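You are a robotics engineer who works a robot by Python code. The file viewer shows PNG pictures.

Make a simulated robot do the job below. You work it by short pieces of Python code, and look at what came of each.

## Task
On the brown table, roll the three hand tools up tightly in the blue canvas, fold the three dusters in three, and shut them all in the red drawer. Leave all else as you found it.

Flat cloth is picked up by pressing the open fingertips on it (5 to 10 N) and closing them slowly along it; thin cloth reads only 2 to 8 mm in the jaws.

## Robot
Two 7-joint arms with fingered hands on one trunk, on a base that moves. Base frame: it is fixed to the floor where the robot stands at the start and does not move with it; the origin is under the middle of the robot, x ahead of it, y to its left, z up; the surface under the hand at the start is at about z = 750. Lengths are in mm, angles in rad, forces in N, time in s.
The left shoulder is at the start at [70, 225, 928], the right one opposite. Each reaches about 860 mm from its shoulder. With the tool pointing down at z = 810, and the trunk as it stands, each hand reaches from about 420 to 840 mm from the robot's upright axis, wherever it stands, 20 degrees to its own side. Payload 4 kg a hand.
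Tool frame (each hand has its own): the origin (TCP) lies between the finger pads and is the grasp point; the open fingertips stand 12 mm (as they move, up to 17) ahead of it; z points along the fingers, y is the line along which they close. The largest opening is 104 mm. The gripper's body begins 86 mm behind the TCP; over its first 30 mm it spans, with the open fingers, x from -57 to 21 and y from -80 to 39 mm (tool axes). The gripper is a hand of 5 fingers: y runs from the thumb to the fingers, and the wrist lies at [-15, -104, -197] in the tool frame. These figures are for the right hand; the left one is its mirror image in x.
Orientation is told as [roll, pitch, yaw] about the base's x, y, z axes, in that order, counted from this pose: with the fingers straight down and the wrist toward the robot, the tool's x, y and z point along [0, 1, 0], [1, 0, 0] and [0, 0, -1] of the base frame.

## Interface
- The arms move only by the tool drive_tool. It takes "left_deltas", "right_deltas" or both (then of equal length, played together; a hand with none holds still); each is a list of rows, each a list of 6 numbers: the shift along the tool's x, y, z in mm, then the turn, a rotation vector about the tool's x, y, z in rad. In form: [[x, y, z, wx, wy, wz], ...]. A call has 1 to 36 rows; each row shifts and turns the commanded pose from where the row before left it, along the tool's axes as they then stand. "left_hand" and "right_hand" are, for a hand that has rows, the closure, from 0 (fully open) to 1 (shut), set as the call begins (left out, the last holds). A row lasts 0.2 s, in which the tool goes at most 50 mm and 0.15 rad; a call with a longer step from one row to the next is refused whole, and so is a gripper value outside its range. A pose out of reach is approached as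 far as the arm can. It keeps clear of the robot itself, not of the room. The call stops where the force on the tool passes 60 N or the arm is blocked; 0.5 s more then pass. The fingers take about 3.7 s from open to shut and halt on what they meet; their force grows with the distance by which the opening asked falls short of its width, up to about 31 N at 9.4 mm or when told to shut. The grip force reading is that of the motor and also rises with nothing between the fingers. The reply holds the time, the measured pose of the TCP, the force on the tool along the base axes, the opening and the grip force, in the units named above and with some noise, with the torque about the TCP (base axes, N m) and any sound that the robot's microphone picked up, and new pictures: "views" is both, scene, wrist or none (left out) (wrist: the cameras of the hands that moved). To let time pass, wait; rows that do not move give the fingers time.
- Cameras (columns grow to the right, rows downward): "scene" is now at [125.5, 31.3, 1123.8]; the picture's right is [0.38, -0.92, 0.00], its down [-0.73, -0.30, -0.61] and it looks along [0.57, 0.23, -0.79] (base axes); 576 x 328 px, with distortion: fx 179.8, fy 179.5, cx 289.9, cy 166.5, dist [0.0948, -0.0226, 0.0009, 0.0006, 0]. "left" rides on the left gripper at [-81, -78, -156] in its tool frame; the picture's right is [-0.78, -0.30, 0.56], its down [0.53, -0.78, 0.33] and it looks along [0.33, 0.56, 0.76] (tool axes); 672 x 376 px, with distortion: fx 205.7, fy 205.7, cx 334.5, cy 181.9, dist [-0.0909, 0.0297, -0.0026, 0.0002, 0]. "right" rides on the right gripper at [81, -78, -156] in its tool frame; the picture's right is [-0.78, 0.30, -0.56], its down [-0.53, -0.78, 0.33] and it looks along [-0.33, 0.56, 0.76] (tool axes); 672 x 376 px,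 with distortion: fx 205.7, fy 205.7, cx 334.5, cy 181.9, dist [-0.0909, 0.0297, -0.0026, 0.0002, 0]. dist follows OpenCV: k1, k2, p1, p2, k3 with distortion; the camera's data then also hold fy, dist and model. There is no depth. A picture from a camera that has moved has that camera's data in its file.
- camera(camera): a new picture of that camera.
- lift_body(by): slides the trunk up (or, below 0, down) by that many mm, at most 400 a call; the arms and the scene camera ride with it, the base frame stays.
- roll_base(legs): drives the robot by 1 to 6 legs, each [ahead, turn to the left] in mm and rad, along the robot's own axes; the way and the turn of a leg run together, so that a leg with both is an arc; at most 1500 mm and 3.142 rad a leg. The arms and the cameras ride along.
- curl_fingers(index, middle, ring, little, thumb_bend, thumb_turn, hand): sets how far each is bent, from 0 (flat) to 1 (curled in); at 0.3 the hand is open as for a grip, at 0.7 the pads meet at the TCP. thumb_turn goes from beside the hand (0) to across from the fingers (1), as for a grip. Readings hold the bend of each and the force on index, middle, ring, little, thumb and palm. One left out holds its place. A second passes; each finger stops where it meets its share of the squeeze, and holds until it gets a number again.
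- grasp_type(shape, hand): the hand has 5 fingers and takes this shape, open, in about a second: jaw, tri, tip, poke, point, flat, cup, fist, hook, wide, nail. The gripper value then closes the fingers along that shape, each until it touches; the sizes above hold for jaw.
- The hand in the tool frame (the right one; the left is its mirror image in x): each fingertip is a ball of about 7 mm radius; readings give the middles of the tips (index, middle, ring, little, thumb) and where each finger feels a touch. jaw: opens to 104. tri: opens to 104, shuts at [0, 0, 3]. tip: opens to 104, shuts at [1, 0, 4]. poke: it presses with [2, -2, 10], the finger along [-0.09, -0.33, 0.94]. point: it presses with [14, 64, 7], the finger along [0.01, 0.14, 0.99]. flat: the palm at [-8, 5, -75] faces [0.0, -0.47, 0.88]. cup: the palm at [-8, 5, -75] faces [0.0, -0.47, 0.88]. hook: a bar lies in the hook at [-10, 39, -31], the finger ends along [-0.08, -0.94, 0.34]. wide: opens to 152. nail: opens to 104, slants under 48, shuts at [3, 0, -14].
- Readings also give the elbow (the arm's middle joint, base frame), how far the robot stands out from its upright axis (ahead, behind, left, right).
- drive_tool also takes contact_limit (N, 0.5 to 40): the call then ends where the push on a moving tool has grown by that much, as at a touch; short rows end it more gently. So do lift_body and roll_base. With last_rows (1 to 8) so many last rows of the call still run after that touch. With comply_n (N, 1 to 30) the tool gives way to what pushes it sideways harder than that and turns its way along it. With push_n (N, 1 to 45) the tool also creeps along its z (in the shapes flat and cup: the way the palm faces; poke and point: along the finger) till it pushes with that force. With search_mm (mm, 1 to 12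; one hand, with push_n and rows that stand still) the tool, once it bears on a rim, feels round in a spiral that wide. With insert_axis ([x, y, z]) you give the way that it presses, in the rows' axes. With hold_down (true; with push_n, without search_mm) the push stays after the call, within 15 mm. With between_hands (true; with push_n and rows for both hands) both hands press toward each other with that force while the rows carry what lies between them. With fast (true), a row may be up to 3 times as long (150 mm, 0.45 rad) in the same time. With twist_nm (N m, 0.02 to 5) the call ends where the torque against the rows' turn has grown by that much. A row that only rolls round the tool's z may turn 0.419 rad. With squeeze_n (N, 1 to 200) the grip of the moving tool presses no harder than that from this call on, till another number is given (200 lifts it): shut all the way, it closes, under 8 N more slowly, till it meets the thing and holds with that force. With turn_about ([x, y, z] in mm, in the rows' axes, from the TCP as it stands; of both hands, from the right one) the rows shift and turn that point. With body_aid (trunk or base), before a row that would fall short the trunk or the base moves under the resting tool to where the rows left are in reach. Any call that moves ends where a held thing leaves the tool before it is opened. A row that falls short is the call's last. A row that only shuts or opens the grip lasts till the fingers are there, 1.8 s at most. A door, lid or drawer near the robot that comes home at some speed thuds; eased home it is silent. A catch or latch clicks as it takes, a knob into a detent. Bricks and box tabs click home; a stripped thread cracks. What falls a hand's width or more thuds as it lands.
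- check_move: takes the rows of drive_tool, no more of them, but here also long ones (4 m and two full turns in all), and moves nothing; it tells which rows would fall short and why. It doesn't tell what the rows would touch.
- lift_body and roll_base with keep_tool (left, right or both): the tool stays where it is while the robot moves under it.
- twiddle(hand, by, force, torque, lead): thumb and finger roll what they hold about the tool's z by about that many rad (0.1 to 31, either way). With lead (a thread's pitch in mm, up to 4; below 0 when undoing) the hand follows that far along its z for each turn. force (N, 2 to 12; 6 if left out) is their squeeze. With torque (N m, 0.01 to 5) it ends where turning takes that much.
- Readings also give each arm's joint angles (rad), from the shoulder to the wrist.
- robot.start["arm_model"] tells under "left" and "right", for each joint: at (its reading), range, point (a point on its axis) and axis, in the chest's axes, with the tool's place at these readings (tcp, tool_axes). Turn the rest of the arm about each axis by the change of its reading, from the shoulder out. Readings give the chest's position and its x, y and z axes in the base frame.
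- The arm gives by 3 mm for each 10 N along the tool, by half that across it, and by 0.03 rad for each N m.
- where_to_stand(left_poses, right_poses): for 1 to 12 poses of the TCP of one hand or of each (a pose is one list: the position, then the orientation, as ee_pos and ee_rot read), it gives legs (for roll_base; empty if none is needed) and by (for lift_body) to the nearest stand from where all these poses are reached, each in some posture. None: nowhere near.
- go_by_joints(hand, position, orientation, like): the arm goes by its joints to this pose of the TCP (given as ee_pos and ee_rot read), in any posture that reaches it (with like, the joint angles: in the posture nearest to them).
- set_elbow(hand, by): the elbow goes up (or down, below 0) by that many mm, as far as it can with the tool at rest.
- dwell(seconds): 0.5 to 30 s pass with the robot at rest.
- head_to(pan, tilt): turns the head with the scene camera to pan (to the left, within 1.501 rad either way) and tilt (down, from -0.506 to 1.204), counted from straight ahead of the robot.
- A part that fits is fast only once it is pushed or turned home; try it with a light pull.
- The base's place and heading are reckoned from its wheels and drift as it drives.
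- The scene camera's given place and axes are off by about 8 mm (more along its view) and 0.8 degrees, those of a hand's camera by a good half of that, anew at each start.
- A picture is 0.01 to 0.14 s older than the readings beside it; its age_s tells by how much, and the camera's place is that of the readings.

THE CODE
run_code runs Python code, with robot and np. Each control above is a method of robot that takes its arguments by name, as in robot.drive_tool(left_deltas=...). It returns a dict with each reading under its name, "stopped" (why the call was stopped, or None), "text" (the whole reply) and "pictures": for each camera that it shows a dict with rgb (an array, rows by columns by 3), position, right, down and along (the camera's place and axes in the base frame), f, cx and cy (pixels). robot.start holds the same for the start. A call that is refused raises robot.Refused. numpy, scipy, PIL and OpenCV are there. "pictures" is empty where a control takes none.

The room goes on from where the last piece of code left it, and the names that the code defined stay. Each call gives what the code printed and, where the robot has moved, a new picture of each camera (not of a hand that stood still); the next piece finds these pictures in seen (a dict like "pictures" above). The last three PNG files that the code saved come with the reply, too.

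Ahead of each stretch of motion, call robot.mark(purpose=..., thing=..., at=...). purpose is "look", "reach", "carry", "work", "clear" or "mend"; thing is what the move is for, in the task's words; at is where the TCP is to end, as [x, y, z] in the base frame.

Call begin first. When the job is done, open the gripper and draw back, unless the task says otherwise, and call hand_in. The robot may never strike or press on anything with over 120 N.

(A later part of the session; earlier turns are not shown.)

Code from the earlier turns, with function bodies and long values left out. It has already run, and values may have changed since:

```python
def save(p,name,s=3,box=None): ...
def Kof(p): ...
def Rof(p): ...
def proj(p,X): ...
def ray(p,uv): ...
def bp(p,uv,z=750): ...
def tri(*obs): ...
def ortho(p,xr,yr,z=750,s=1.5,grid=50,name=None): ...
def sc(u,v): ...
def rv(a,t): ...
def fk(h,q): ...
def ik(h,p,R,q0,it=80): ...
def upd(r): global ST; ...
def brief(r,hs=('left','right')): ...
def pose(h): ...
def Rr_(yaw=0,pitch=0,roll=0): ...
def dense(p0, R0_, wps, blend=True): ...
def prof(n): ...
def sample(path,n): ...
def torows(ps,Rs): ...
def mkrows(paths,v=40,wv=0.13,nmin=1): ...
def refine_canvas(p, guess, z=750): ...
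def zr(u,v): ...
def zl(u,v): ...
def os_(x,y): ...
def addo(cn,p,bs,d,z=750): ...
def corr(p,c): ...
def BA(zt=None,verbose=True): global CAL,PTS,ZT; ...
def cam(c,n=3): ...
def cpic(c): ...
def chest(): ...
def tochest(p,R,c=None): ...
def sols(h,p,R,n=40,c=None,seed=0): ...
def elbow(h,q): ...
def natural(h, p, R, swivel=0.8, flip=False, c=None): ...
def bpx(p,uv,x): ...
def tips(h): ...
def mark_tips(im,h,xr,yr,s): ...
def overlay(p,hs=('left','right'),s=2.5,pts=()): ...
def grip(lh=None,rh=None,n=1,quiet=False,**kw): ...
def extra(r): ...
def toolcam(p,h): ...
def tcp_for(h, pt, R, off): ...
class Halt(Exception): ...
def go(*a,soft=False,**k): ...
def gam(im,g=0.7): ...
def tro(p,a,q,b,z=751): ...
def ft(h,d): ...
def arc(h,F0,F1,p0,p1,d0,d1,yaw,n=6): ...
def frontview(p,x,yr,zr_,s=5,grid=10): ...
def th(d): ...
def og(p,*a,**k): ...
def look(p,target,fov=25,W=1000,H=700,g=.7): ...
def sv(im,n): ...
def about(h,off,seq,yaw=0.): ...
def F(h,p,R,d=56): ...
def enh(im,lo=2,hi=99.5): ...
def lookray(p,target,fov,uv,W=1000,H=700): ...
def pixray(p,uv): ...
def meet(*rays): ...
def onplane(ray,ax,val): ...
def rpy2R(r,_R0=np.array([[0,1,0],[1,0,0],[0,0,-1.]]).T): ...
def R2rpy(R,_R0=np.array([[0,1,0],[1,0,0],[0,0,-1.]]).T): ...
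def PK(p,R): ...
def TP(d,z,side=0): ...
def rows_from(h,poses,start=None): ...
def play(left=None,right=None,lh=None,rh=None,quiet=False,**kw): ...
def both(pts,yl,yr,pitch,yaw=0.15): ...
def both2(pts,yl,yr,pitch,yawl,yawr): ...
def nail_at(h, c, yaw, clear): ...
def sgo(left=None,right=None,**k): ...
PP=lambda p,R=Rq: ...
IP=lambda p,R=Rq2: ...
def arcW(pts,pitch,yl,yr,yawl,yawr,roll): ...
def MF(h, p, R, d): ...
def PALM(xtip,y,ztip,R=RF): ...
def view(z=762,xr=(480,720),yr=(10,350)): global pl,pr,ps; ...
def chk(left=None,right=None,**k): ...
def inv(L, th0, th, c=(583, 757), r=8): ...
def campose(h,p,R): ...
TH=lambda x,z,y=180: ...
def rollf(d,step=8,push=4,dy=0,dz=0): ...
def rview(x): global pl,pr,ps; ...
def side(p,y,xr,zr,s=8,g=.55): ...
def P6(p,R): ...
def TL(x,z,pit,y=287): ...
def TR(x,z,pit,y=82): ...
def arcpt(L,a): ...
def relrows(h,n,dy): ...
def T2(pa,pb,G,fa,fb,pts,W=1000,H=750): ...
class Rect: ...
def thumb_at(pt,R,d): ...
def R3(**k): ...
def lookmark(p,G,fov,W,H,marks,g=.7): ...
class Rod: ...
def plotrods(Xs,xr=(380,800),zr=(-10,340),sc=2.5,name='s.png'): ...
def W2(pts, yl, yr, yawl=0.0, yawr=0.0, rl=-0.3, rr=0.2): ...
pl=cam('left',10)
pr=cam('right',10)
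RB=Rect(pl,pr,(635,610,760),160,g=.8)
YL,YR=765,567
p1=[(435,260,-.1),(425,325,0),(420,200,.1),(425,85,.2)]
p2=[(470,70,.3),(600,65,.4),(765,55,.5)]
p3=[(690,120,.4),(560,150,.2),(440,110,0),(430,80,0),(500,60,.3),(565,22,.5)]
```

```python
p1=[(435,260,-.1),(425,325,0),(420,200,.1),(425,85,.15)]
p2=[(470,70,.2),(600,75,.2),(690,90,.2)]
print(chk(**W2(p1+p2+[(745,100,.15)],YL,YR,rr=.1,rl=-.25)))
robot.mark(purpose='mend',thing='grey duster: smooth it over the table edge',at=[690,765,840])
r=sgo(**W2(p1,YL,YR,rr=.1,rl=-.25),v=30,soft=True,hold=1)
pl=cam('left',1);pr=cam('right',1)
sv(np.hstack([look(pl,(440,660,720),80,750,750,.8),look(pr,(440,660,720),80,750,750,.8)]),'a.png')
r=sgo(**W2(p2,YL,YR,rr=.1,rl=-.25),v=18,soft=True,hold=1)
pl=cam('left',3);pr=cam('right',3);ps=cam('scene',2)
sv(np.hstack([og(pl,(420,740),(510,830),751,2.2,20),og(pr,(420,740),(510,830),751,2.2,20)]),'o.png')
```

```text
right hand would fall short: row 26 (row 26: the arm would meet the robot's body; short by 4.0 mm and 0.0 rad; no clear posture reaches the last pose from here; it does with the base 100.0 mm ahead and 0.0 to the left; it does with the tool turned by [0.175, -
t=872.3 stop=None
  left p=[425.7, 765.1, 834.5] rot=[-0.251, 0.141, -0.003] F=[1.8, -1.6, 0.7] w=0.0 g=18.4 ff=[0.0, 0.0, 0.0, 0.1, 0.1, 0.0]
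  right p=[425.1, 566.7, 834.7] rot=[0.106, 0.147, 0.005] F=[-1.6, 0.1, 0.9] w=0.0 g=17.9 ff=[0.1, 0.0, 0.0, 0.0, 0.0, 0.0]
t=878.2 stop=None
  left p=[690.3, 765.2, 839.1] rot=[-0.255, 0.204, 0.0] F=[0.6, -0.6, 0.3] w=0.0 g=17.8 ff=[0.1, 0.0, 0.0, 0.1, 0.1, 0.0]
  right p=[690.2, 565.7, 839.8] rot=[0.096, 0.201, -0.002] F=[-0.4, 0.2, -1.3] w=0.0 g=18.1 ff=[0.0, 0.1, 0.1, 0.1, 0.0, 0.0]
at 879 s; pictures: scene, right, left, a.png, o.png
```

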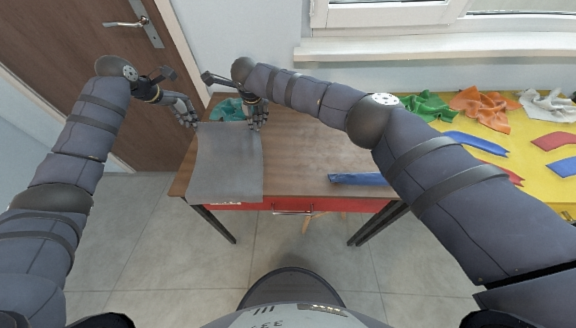

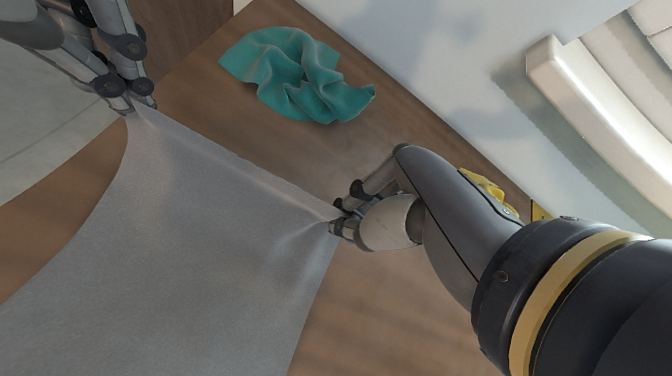

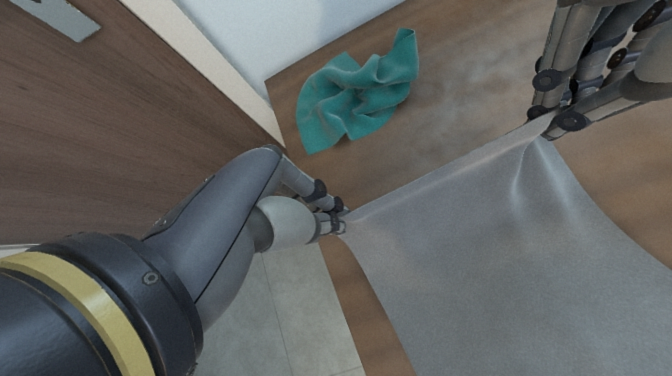

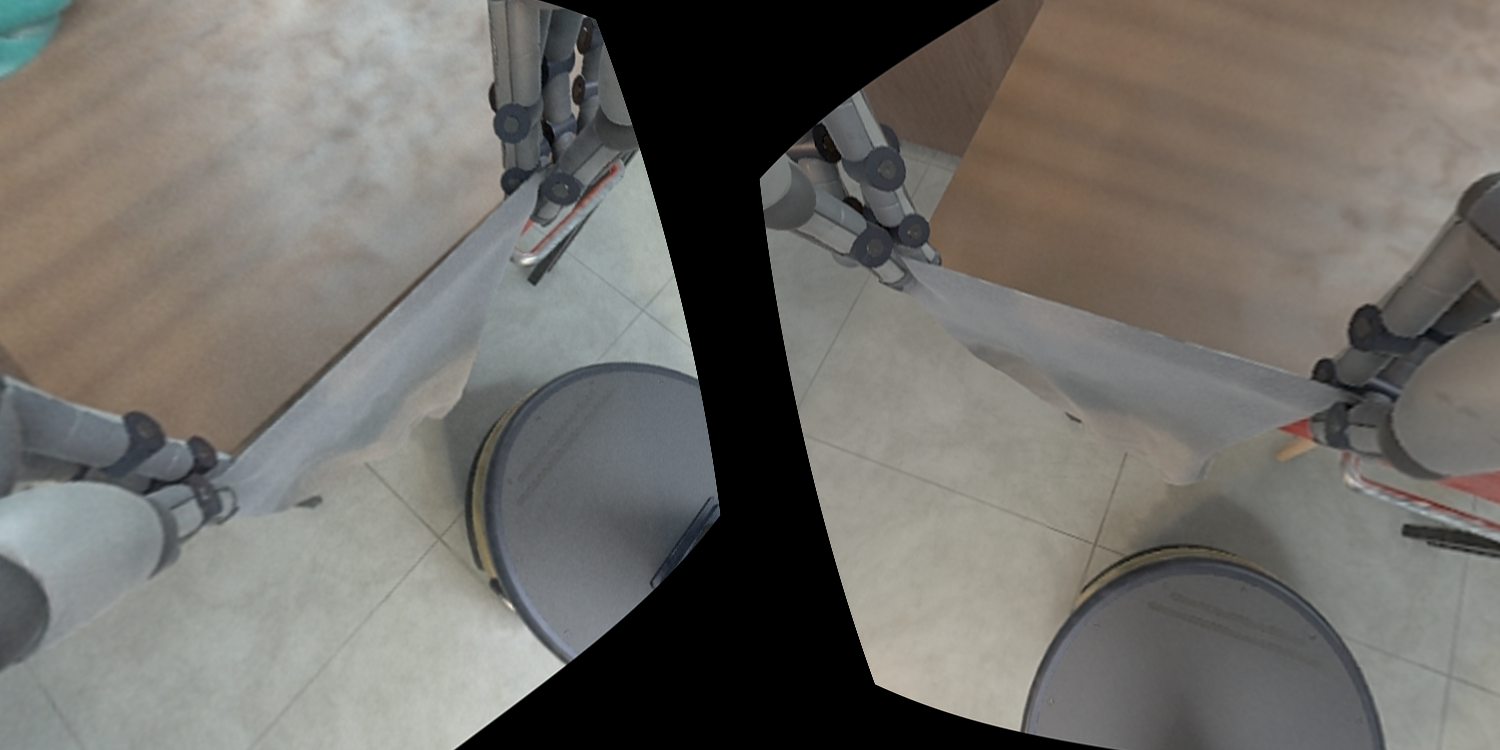

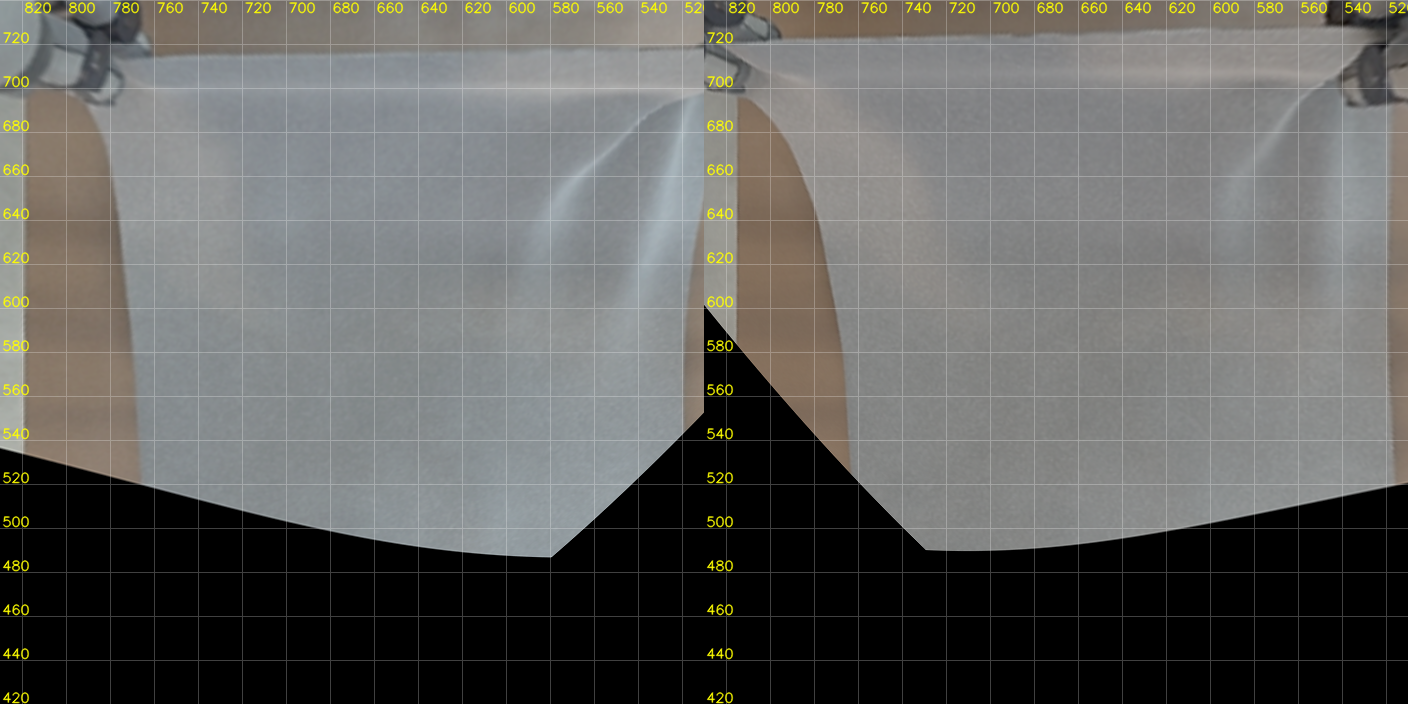

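```python
ps=cam('scene',10)
sv(og(ps,(380,760),(470,850),751,2.4,20),'o.png')
sv(look(ps,(580,650,780),45,1100,900,.8),'b.png')
G=tuple(pose('right')[0]+[0,-10,-10])
pl=cam('left',6);pr=cam('right',6)
sv(np.hstack([look(pl,G,35,750,750,.7),look(pr,G,45,750,750,.7)]),'c.png')
```

```text
at 879 s; pictures: o.png, b.png, c.png
```

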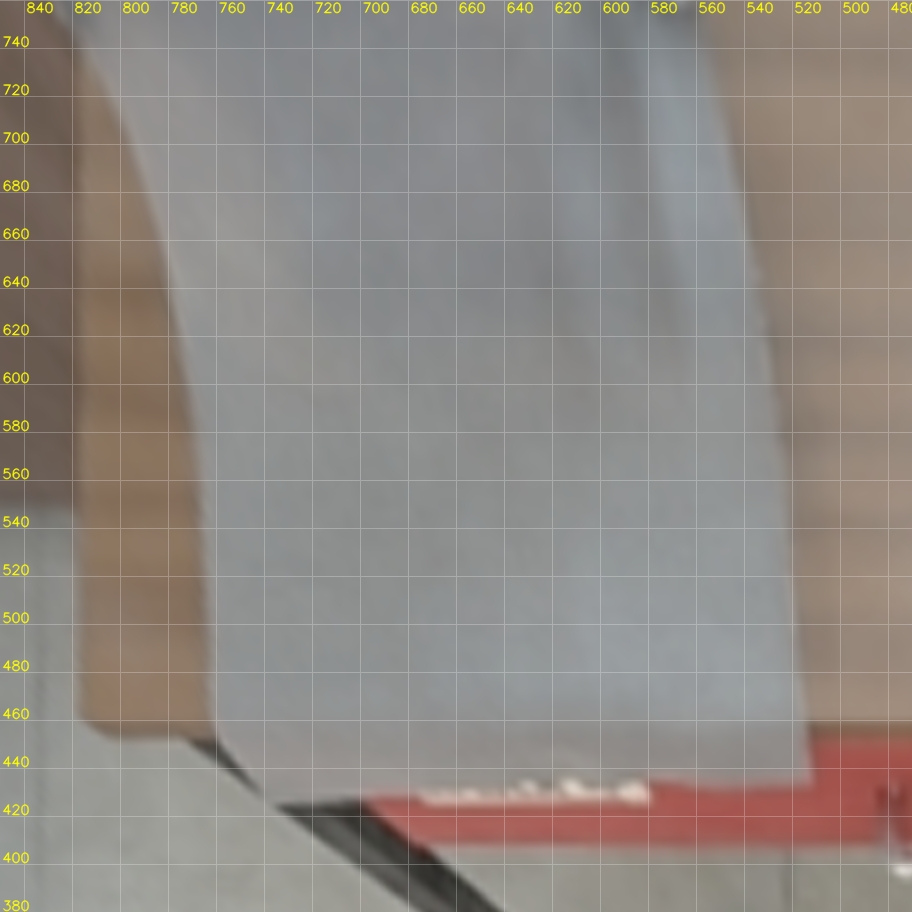

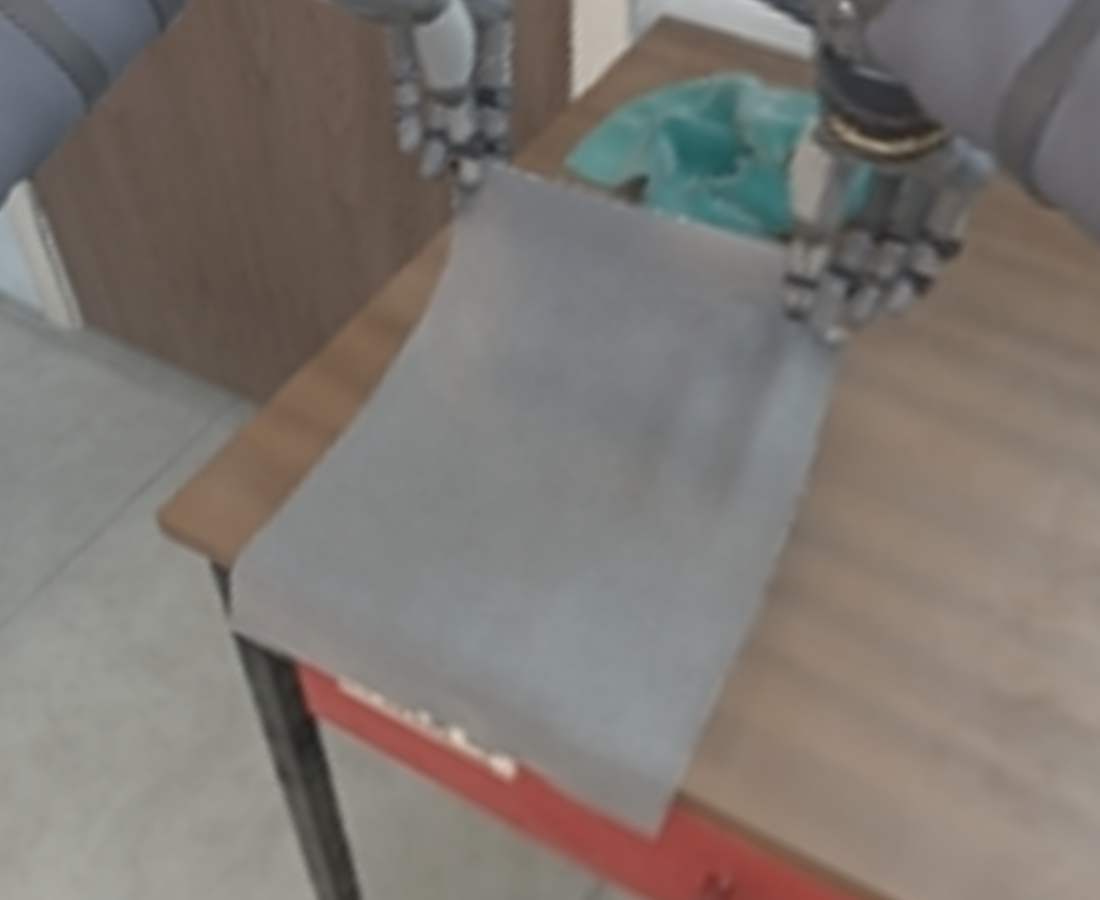

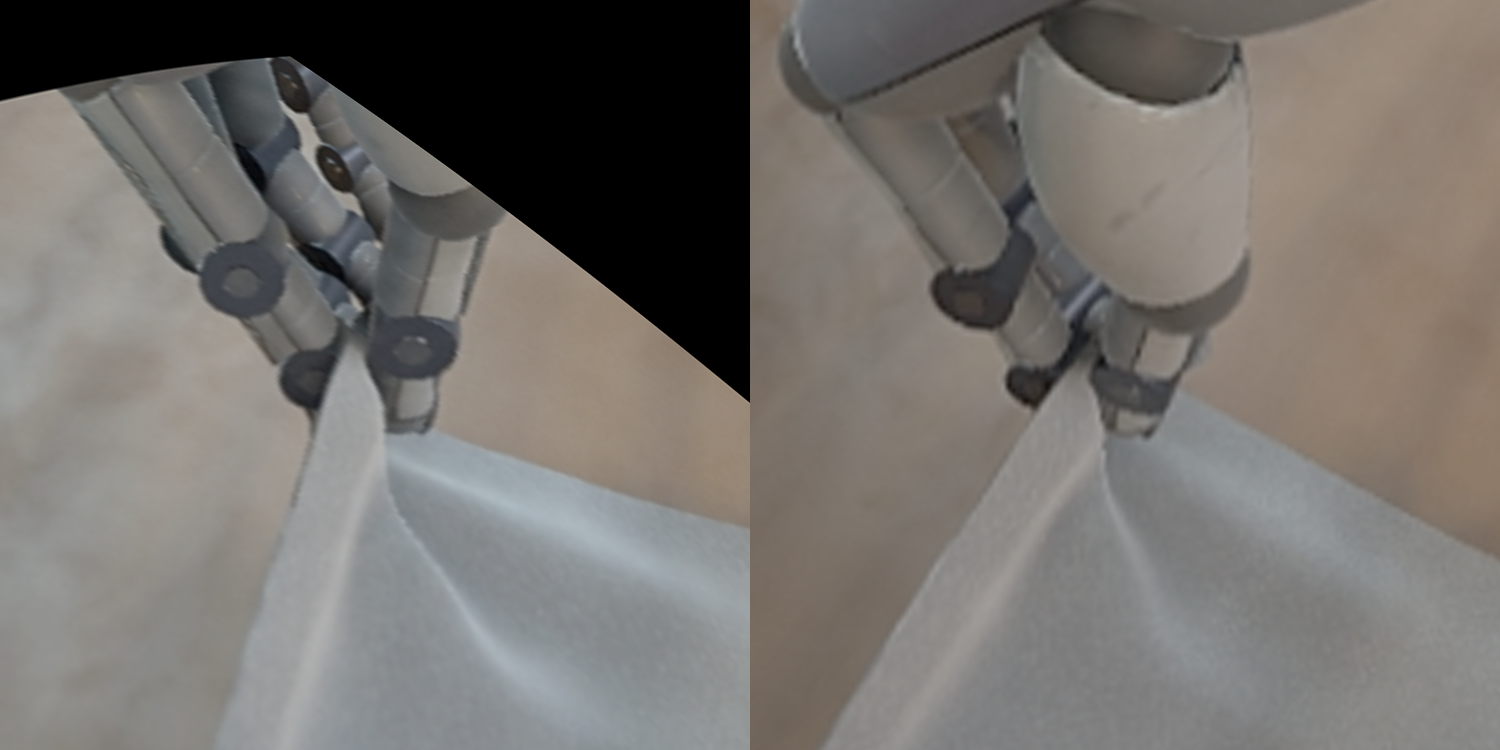

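```python
def flat_rod(L,Lb,xe,hand,pitch,**k):
    # cloth laid toward +x from its free edge, hand at the far end
    rd=Rod(L,Lb,xe-40,L+10,**k);rd.run([(xe-5,L-8,0),(xe+80,L-70,0),(hand[0]-15,hand[1]+10,pitch),(hand[0],hand[1],pitch)],4.)
    return rd
def folds(rd,extra=10):
    X=rd.X[::-1];dx=np.diff(X[:,0]);out=[]
    for i in range(1,len(dx)):
        if dx[i]*dx[i-1]<0: out.append((round(i*rd.ds),round(X[i,0],0),round(X[i,1],0)))
    return 'edge %.0f'%X[0,0],out,'hand',X[-1].round(),'maxh %.0f'%X[:-8,1].max()
import copy
rd0=flat_rod(310,18,450,(742,88),.2);print(folds(rd0))
def trial(rd0,path,show=False):
    rd=copy.deepcopy(rd0);Xs=[rd.X.copy()]+rd.run(path)
    if show: plotrods(Xs,xr=(380,800),zr=(-10,200),sc=3)
    return rd
e=rd0.X[-1,0]
for xb,hb in ((425,95),(440,105),(440,90),(420,110)):
    path=[(690,140,.2),(600,165,.2),(500,150,.1),(xb+10,hb+20,0),(xb,hb,0),(xb+30,hb-20,.1),(510,65,.3),(545,42,.5),(557,28,.5)]
    rd=trial(rd0,path,True);print(xb,hb,folds(rd))
```

```text
('edge 470', [], 'hand', array([742.,  88.]), 'maxh 54')
425 95 ('edge 472', [(100, np.float64(566.0), np.float64(11.0)), (205, np.float64(468.0), np.float64(10.0))], 'hand', array([557.,  28.]), 'maxh 19')
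440 105 ('edge 473', [(100, np.float64(567.0), np.float64(10.0)), (205, np.float64(470.0), np.float64(9.0))], 'hand', array([557.,  28.]), 'maxh 19')
440 90 ('edge 473', [(100, np.float64(569.0), np.float64(8.0)), (210, np.float64(472.0), np.float64(12.0))], 'hand', array([557.,  28.]), 'maxh 19')
420 110 ('edge 472', [(90, np.float64(556.0), np.float64(10.0)), (195, np.float64(457.0), np.float64(6.0))], 'hand', array([557.,  28.]), 'maxh 17')
at 879 s; pictures: s.png
```

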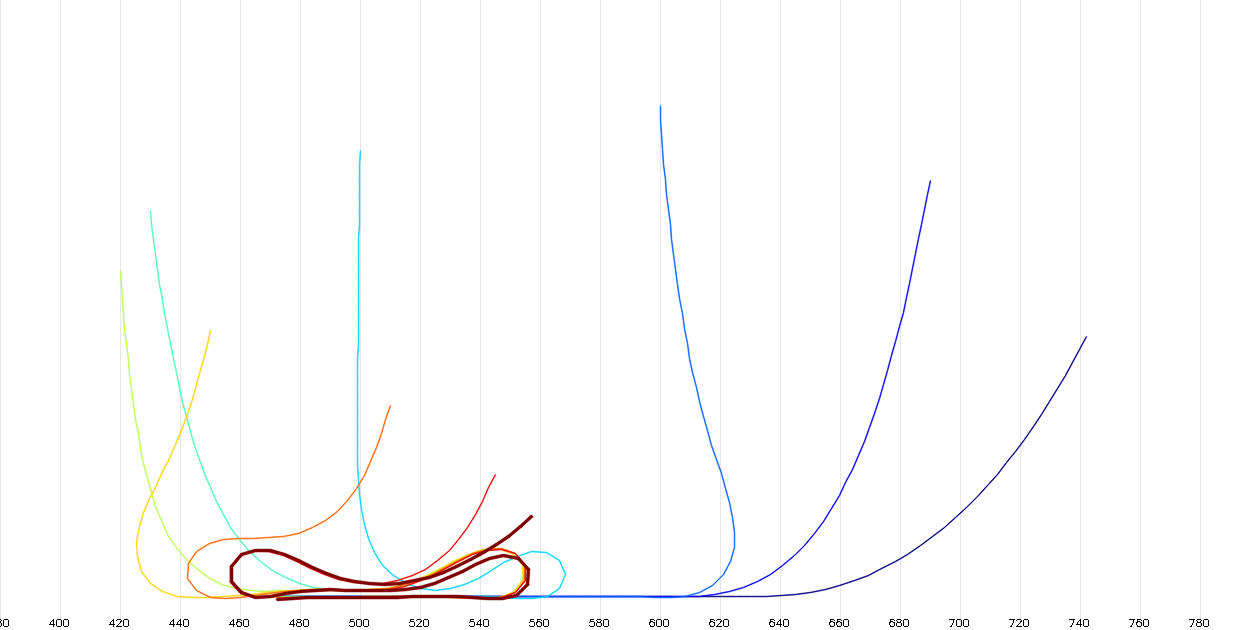

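```python
def Z2(pts,yl,yr,off,rl=-.25,rr=.1,yawl=0,yawr=0):
    # pts (x,h,pitch,tangent angle of cloth leaving the hand); right hand sits `off` mm deeper along the cloth
    return dict(left=[((x,yl,750+h),Rr_(yawl,p,rl)) for x,h,p,a in pts],right=[((x+off*np.cos(a),yr,750+h+off*np.sin(a)),Rr_(yawr,p,rr)) for x,h,p,a in pts])
A=dict(left=[((748,765,836),Rr_(0,.15,-.25))],right=[((731,567,834),Rr_(0,.15,.1))])
print(chk(**A))
robot.mark(purpose='work',thing='grey duster: lay it flat',at=[748,765,836])
r=sgo(**A,v=15,soft=True,hold=1)
pl=cam('left',3);pr=cam('right',3);ps=cam('scene',10)
sv(np.hstack([og(pl,(440,780),(490,810),751,2.2,20),og(ps,(440,780),(490,810),751,2.2,20)]),'o.png')
```

```text
every row is in reach
t=880.8 stop=None
  left p=[747.8, 764.9, 836.5] rot=[-0.243, 0.148, 0.0] F=[0.8, -1.2, -0.5] w=0.0 g=18.0 ff=[0.0, 0.1, 0.0, 0.0, 0.1, 0.0]
  right p=[730.8, 566.9, 834.2] rot=[0.101, 0.152, 0.0] F=[-1.5, 0.9, -1.4] w=0.0 g=18.0 ff=[0.1, 0.1, 0.1, 0.1, 0.0, 0.1]
at 881 s; pictures: scene, right, left, o.png
```

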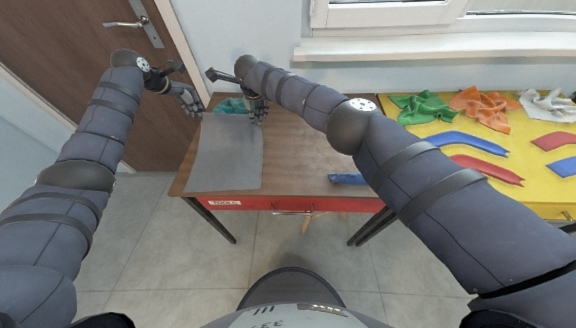

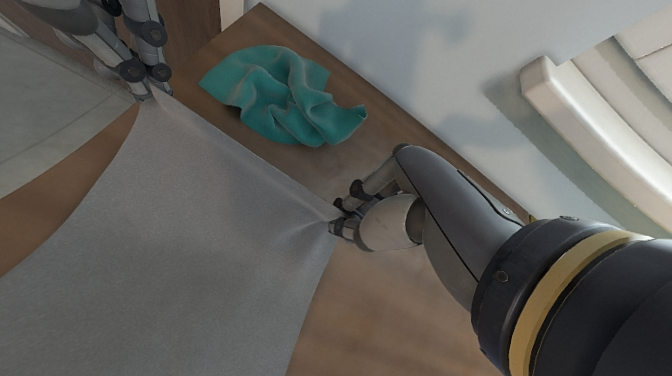

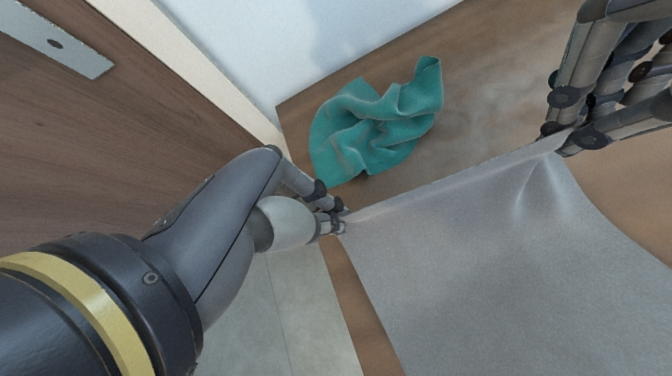

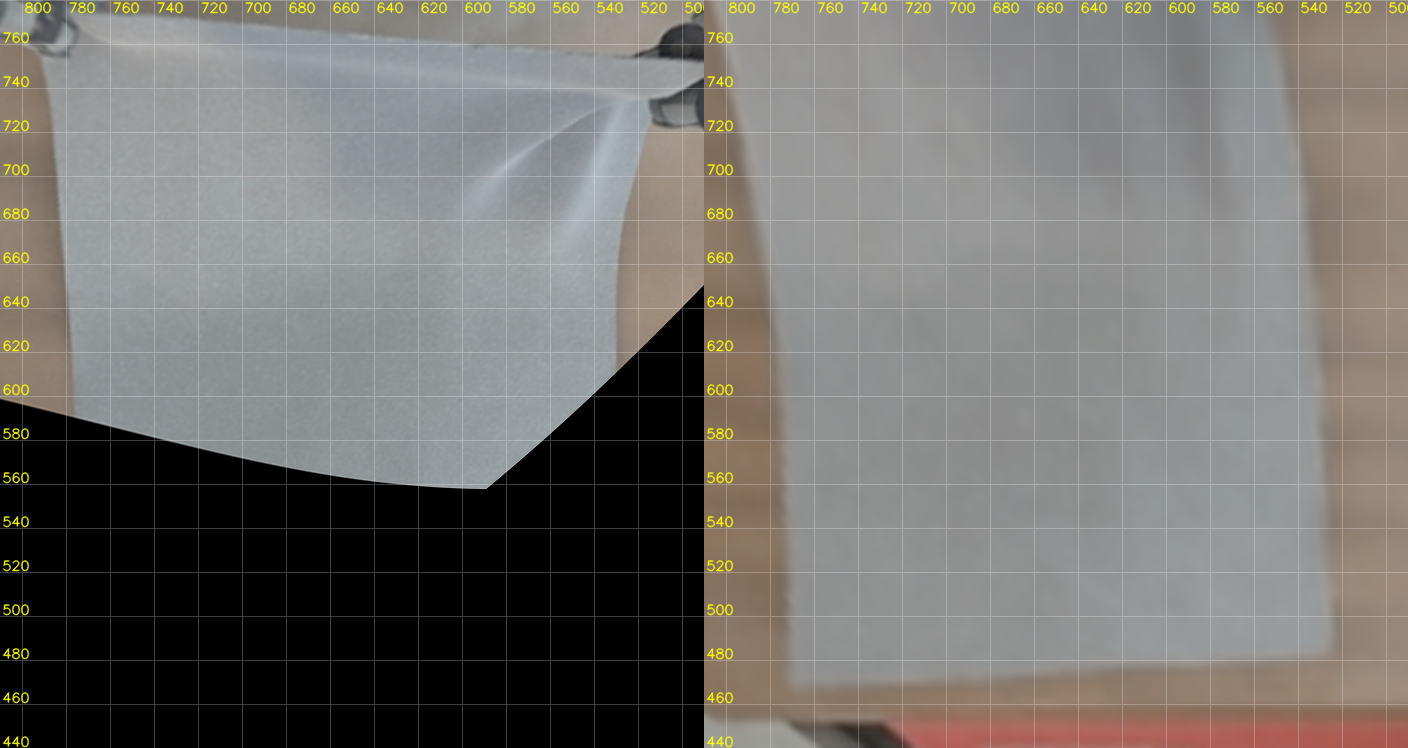

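```python
def flat0(L,Lb,hand,pitch,**k):
    rd=flat_rod(L,Lb,-20,hand,pitch,**k);return rd
def summ(rd,Xs):
    X=rd.X[::-1];dx=np.diff(X[:,0]);out=[]
    for i in range(1,len(dx)):
        if dx[i]*dx[i-1]<0: out.append((round(i*rd.ds),int(round(X[i,0]-X[0,0]))))
    mn=min(x[x[:,1]<25][:,0].min() for x in Xs)
    return 'edge %.0f'%X[0,0],out,'minx %.0f'%mn
RD={k:flat0(317,k[0],(280,86),.15,mu=k[1],mus=k[2]) for k in ((15,.45,.6),(19,.45,.6),(23,.45,.6),(19,.7,.9),(19,.3,.4))}
for k,v in RD.items(): print(k,v.X[-1])
def trials(RD,path,show=None,xr=(-80,320)):
    for k,r0 in RD.items():
        rd=copy.deepcopy(r0);Xs=[rd.X.copy()]+rd.run(path,4.);print(k,summ(rd,Xs))
        if k==show: plotrods(Xs,xr=xr,zr=(-10,220),sc=3)
path=[(225,140,.15),(140,170,.1),(50,165,0),(-5,140,0),(-15,120,0),(5,105,.05),(45,75,.25),(78,48,.45),(93,28,.5)]
trials(RD,path,(19,.45,.6))
```

```text
(15, 0.45, 0.6) [-0.39983667  1.12425267]
(19, 0.45, 0.6) [-0.40147015  1.12425125]
(23, 0.45, 0.6) [-0.40250262  1.12425212]
(19, 0.7, 0.9) [-4.87462118  1.12425011]
(19, 0.3, 0.4) [4.1276298  1.12426655]
(15, 0.45, 0.6) ('edge 1', [(101, 100), (211, 3)], 'minx -12')
(19, 0.45, 0.6) ('edge 1', [(101, 96), (206, -1)], 'minx -17')
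(23, 0.45, 0.6) ('edge 1', [(96, 93), (211, -5)], 'minx -22')
(19, 0.7, 0.9) ('edge -3', [(101, 98), (206, 2)], 'minx -18')
(19, 0.3, 0.4) ('edge 6', [(101, 94), (211, -5)], 'minx -16')
at 881 s; pictures: s.png
```

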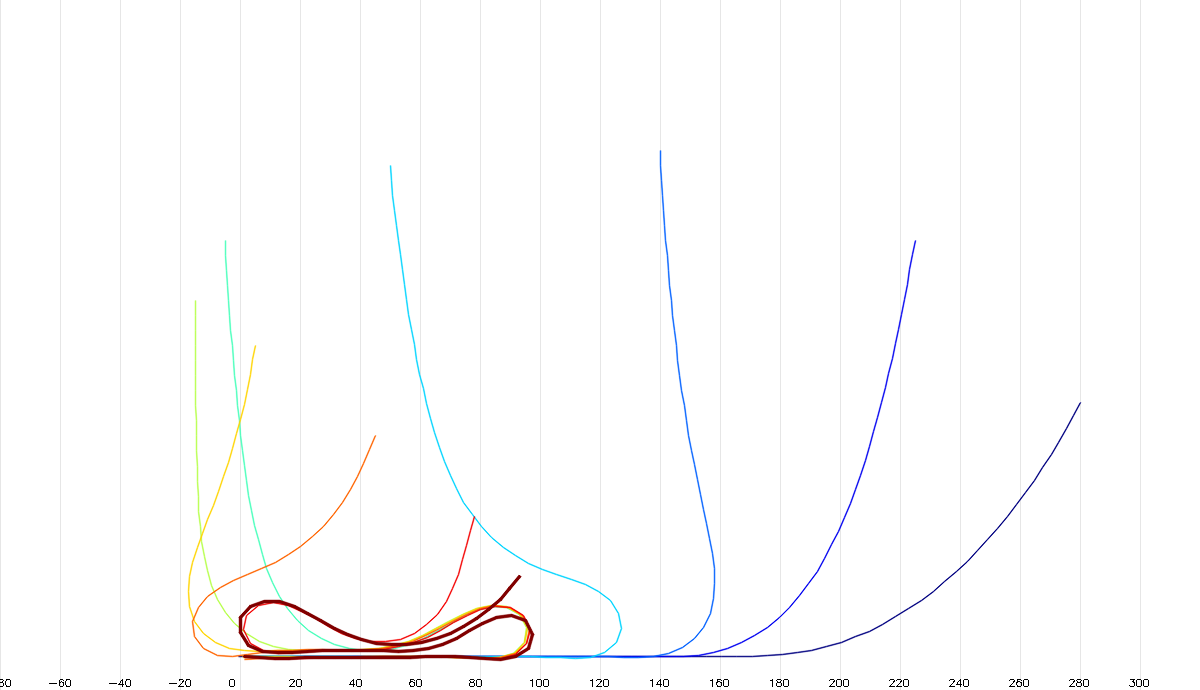

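```python
class Lane:
    def __init__(s,x0,y0,ang): s.o=np.array([x0,y0]);s.a=ang;s.eu=np.array([np.cos(ang),np.sin(ang)]);s.ev=np.array([-np.sin(ang),np.cos(ang)])
    def w(s,u,v,h): q=s.o+u*s.eu+v*s.ev;return np.array([q[0],q[1],750+h])
    def uv(s,P): d=np.array(P[:2])-s.o;return np.array([d@s.eu,d@s.ev]).round(1)
LN=Lane(467,771,0.055)
VL=LN.uv(pose('left')[0])[1];VR=LN.uv(pose('right')[0])[1];print(LN.uv(pose('left')[0]),LN.uv(pose('right')[0]))
def foldwp(rd,path,LN,VL,VR,offl,offr,rl=-.25,rr=.1,hmin=26):
    Xs=rd.run(path,4.);L=[];Rw=[]
    for X,w in zip(Xs,path):
        for lst,off,v,ro in((L,offl,VL,rl),(Rw,offr,VR,rr)):
            sarr=np.arange(len(X))*rd.ds;u=np.interp(off,sarr,X[:,0]);h=np.interp(off,sarr,X[:,1])
            if h<hmin: u-=.4*(hmin-h);h=hmin
            lst.append((LN.w(u,v,h),Rr_(LN.a,w[2],ro)))
    return dict(left=L,right=Rw),Xs
rd=copy.deepcopy(RD[(19,.45,.6)])
A,Xs=foldwp(rd,[(228,140,.15),(145,170,.1),(58,165,0),(5,140,0),(-6,121,0)],LN,VL,VR,0,27)
for a,b in zip(A['left'],A['right']): print(a[0].round(),b[0].round(),np.linalg.norm(a[0]-b[0]).round(1))
print(summ(rd,Xs))
robot.mark(purpose='work',thing='grey duster: first fold',at=list(A['left'][-1][0].round()))
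r=sgo(**A,v=20,soft=True,hold=1)
pl=cam('left',3);pr=cam('right',3)
sv(np.hstack([og(pl,(440,680),(490,810),760,2.2,20),og(pr,(440,680),(490,810),760,2.2,20)]),'o.png')
```

```text
[280.  -21.5] [ 252.2 -218.3]
[696. 762. 890.] [701. 565. 864.] 198.6
[613. 758. 920.] [625. 561. 893.] 198.6
[526. 753. 915.] [540. 556. 888.] 198.6
[473. 750. 890.] [485. 553. 863.] 198.6
[462. 749. 871.] [473. 553. 844.] 198.6
('edge 1', [(101, 98)], 'minx 1')
t=885.5 stop=None
  left p=[462.2, 749.6, 870.8] rot=[-0.25, -0.002, 0.052] F=[1.4, -0.5, -0.9] w=0.0 g=18.1 ff=[0.0, 0.0, 0.0, 0.0, 0.0, 0.1]
  right p=[473.6, 553.4, 843.3] rot=[0.096, -0.004, 0.052] F=[-1.7, -0.1, -1.0] w=0.0 g=17.9 ff=[0.0, 0.1, 0.0, 0.0, 0.1, 0.0]
at 886 s; pictures: scene, right, left, o.png
```

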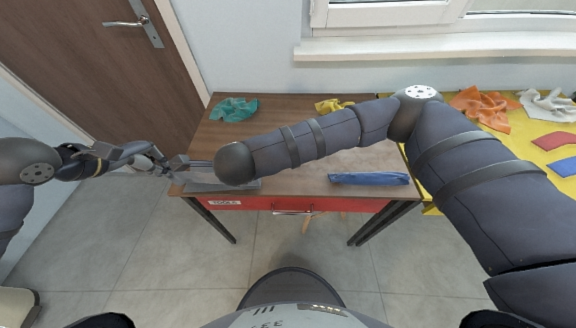

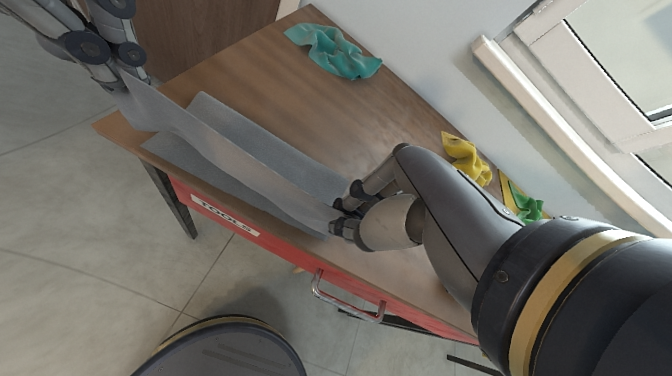

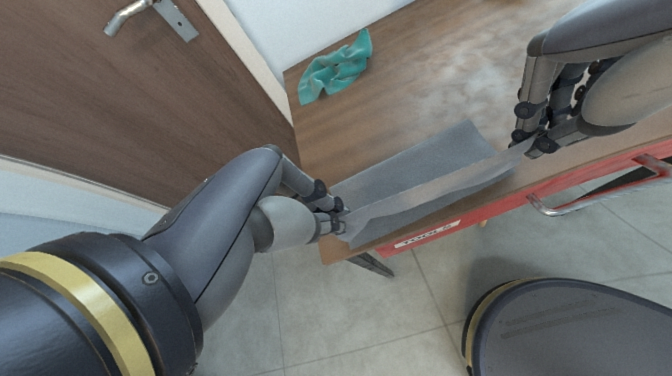

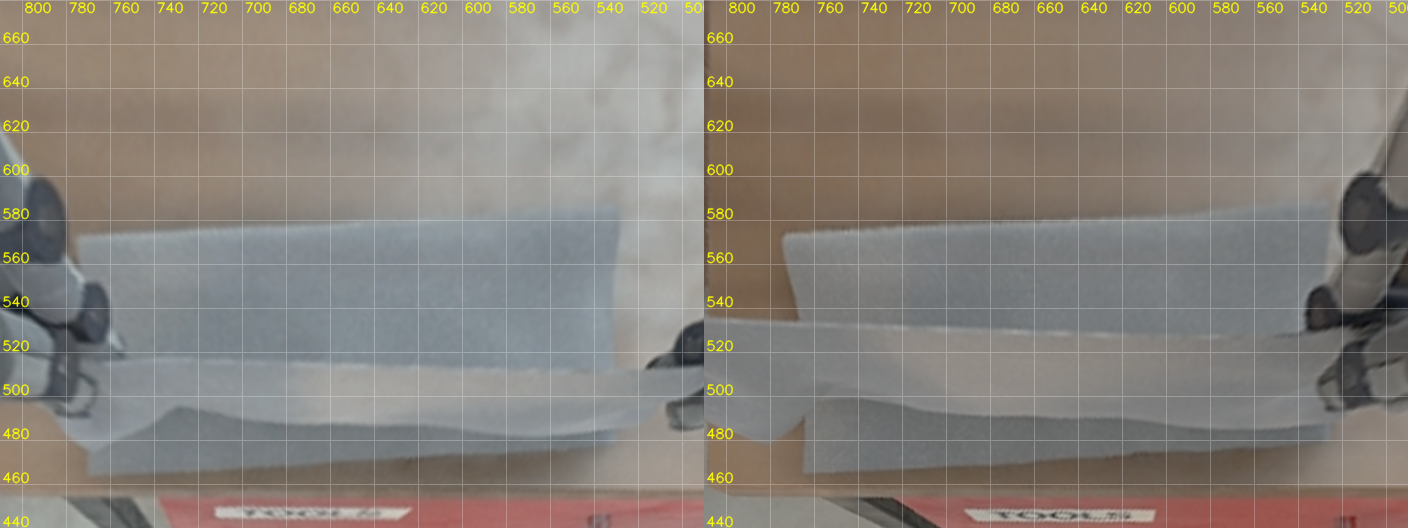

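```python
rdA=copy.deepcopy(rd)
A,Xs=foldwp(rd,[(12,104,.05),(52,75,.2),(82,50,.35),(95,32,.4)],LN,VL,VR,0,27,hmin=29)
for a,b in zip(A['left'],A['right']): print(a[0].round(),b[0].round(),np.linalg.norm(a[0]-b[0]).round(1))
print(summ(rd,Xs))
robot.mark(purpose='work',thing='grey duster: second fold',at=list(A['left'][-1][0].round()))
r=sgo(**A,v=14,soft=True,hold=1)
pl=cam('left',3);pr=cam('right',3);ps=cam('scene',6)
sv(np.hstack([og(pl,(440,680),(490,810),760,2.2,20),og(pr,(440,680),(490,810),760,2.2,20)]),'o.png')
sv(look(ps,(530,650,770),35,1100,800,.8),'b.png')
```

```text
[480. 750. 854.] [486. 553. 828.] 198.6
[520. 752. 825.] [519. 555. 801.] 198.6
[550. 754. 800.] [554. 557. 779.] 198.1
[563. 755. 782.] [550. 557. 779.] 198.3
('edge 2', [(106, 100), (211, 5)], 'minx -10')
t=888.5 stop=None
  left p=[562.7, 753.7, 781.4] rot=[-0.255, 0.401, 0.056] F=[0.9, -1.7, -0.1] w=0.0 g=18.1 ff=[0.0, 0.2, 0.0, 0.1, 0.0, 0.0]
  right p=[549.6, 556.7, 778.7] rot=[0.105, 0.405, 0.054] F=[-1.7, 0.8, 0.2] w=0.0 g=17.7 ff=[0.1, 0.1, 0.0, 0.0, 0.0, 0.0]
at 889 s; pictures: scene, right, left, o.png, b.png
```

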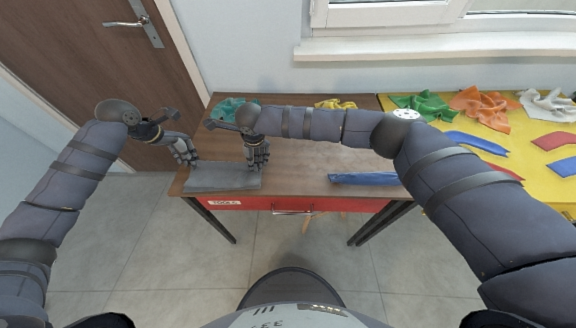

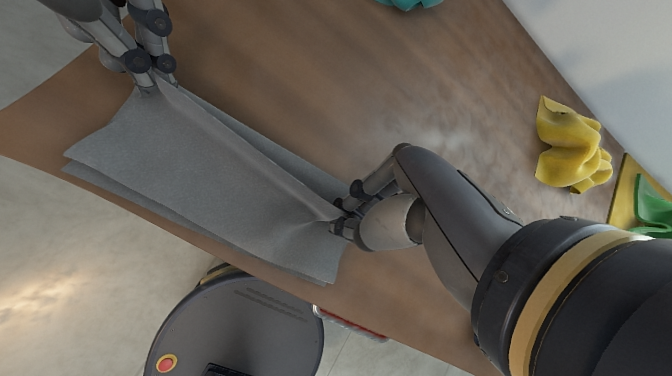

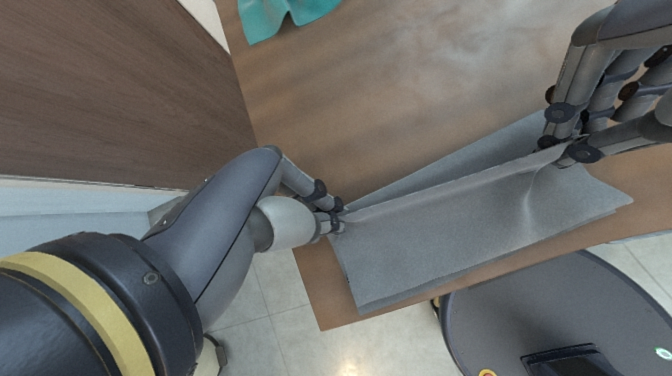

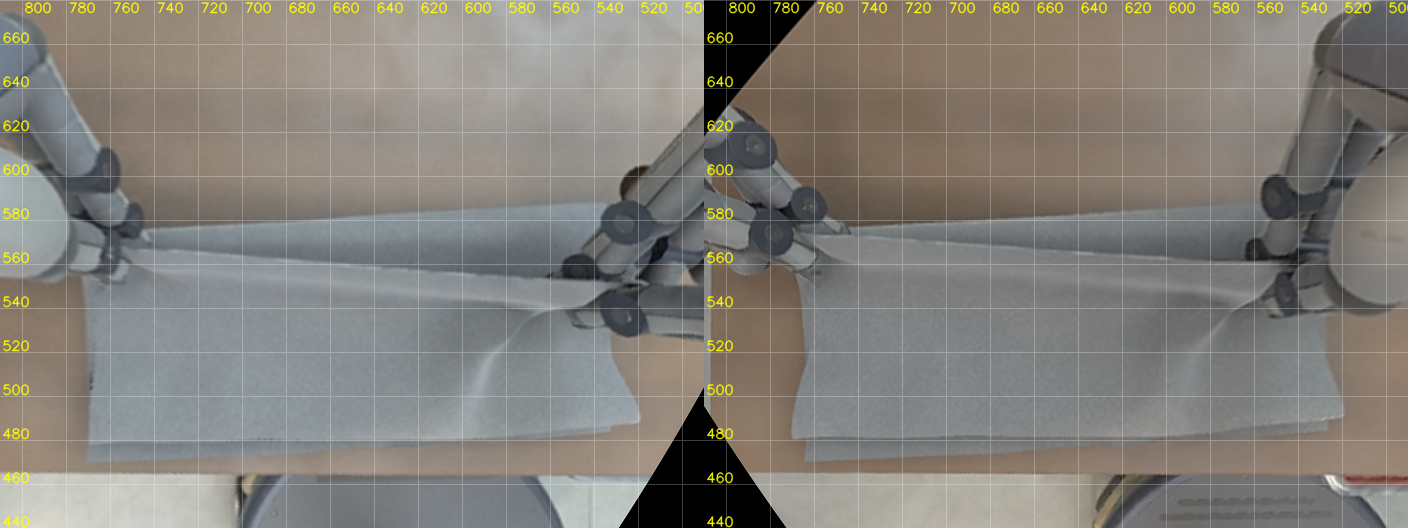

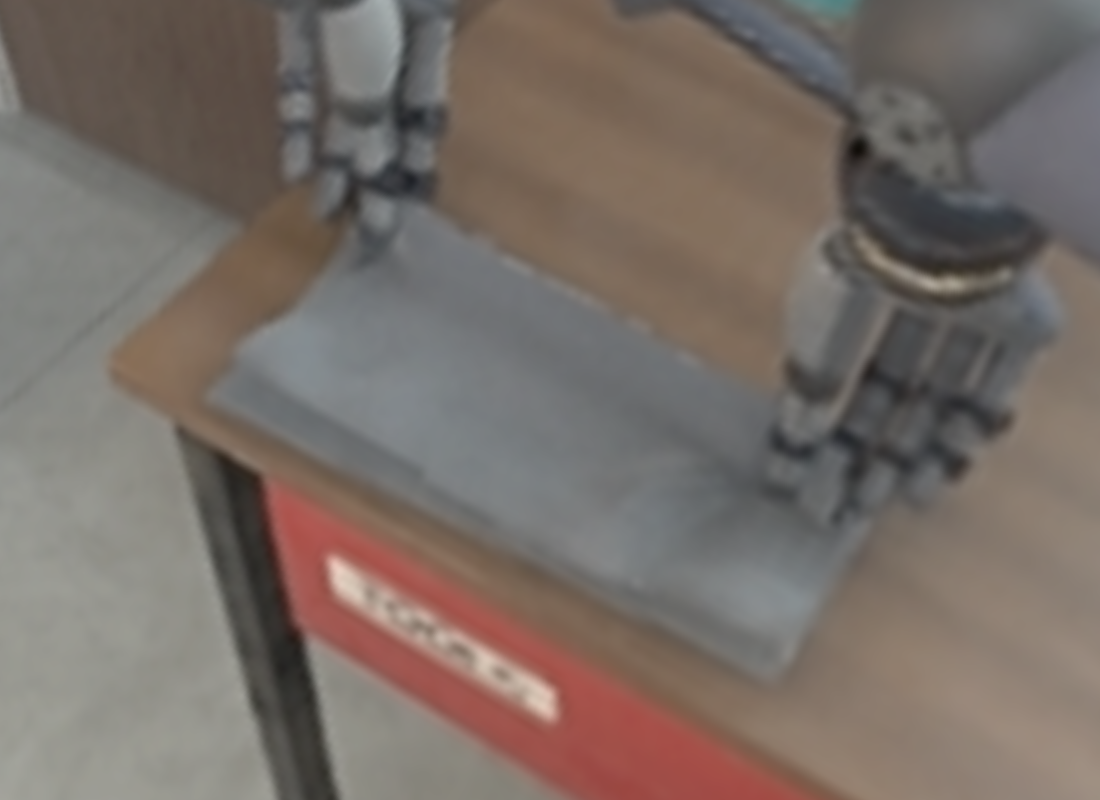

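```python
robot.mark(purpose='clear',thing='grey duster',at=[610,775,860])
r=play(left=relrows('left',5,-2.2),right=relrows('right',5,-2.2),lh=0.76,rh=0.76,squeeze_n=200)
pL,RL_=pose('left');pR,RR_=pose('right')
r=sgo(left=[(pL+[28,6,2],RL_),(pL+[55,15,30],Rr_(.05,.3,-.25)),(np.array([610,775,870]),Rr_(.05,.15,-.2))],
      right=[(pR+[28,-14,2],RR_),(pR+[55,-28,30],Rr_(.05,.3,.1)),(np.array([610,520,870]),Rr_(.05,.15,.1))],v=14,soft=True,hold=2)
pl=cam('left',3);pr=cam('right',3);ps=cam('scene',6)
sv(np.hstack([og(pl,(440,680),(490,810),760,2.2,20),og(pr,(440,680),(490,810),760,2.2,20)]),'o.png')
sv(look(ps,(530,650,770),35,1100,800,.8),'b.png')
```

```text
t=889.8 stop=None
  left p=[552.9, 754.0, 786.3] rot=[-0.257, 0.4, 0.058] F=[1.4, -1.0, -0.8] w=24.5 g=0.0 ff=[0.0, 0.0, 0.1, 0.1, 0.0, 0.1]
  right p=[539.3, 555.8, 783.2] rot=[0.105, 0.403, 0.054] F=[-1.9, -1.9, -1.5] w=25.4 g=0.0 ff=[0.0, 0.0, 0.0, 0.1, 0.0, 0.1]
t=892.9 stop=None
  left p=[609.7, 774.7, 869.5] rot=[-0.197, 0.155, 0.045] F=[1.1, 0.1, 0.7] w=24.5 g=0.1 ff=[0.0, 0.0, 0.0, 0.0, 0.0, 0.2]
  right p=[610.0, 521.2, 870.4] rot=[0.096, 0.152, 0.052] F=[-1.4, 0.8, 0.3] w=25.4 g=0.0 ff=[0.0, 0.0, 0.0, 0.1, 0.1, 0.1]
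   >> left_mean force: [1.11, -0.18, 0.61]
   >> right_mean force: [-1.29, 0.19, 0.17]
at 893 s; pictures: scene, right, left, o.png, b.png
```

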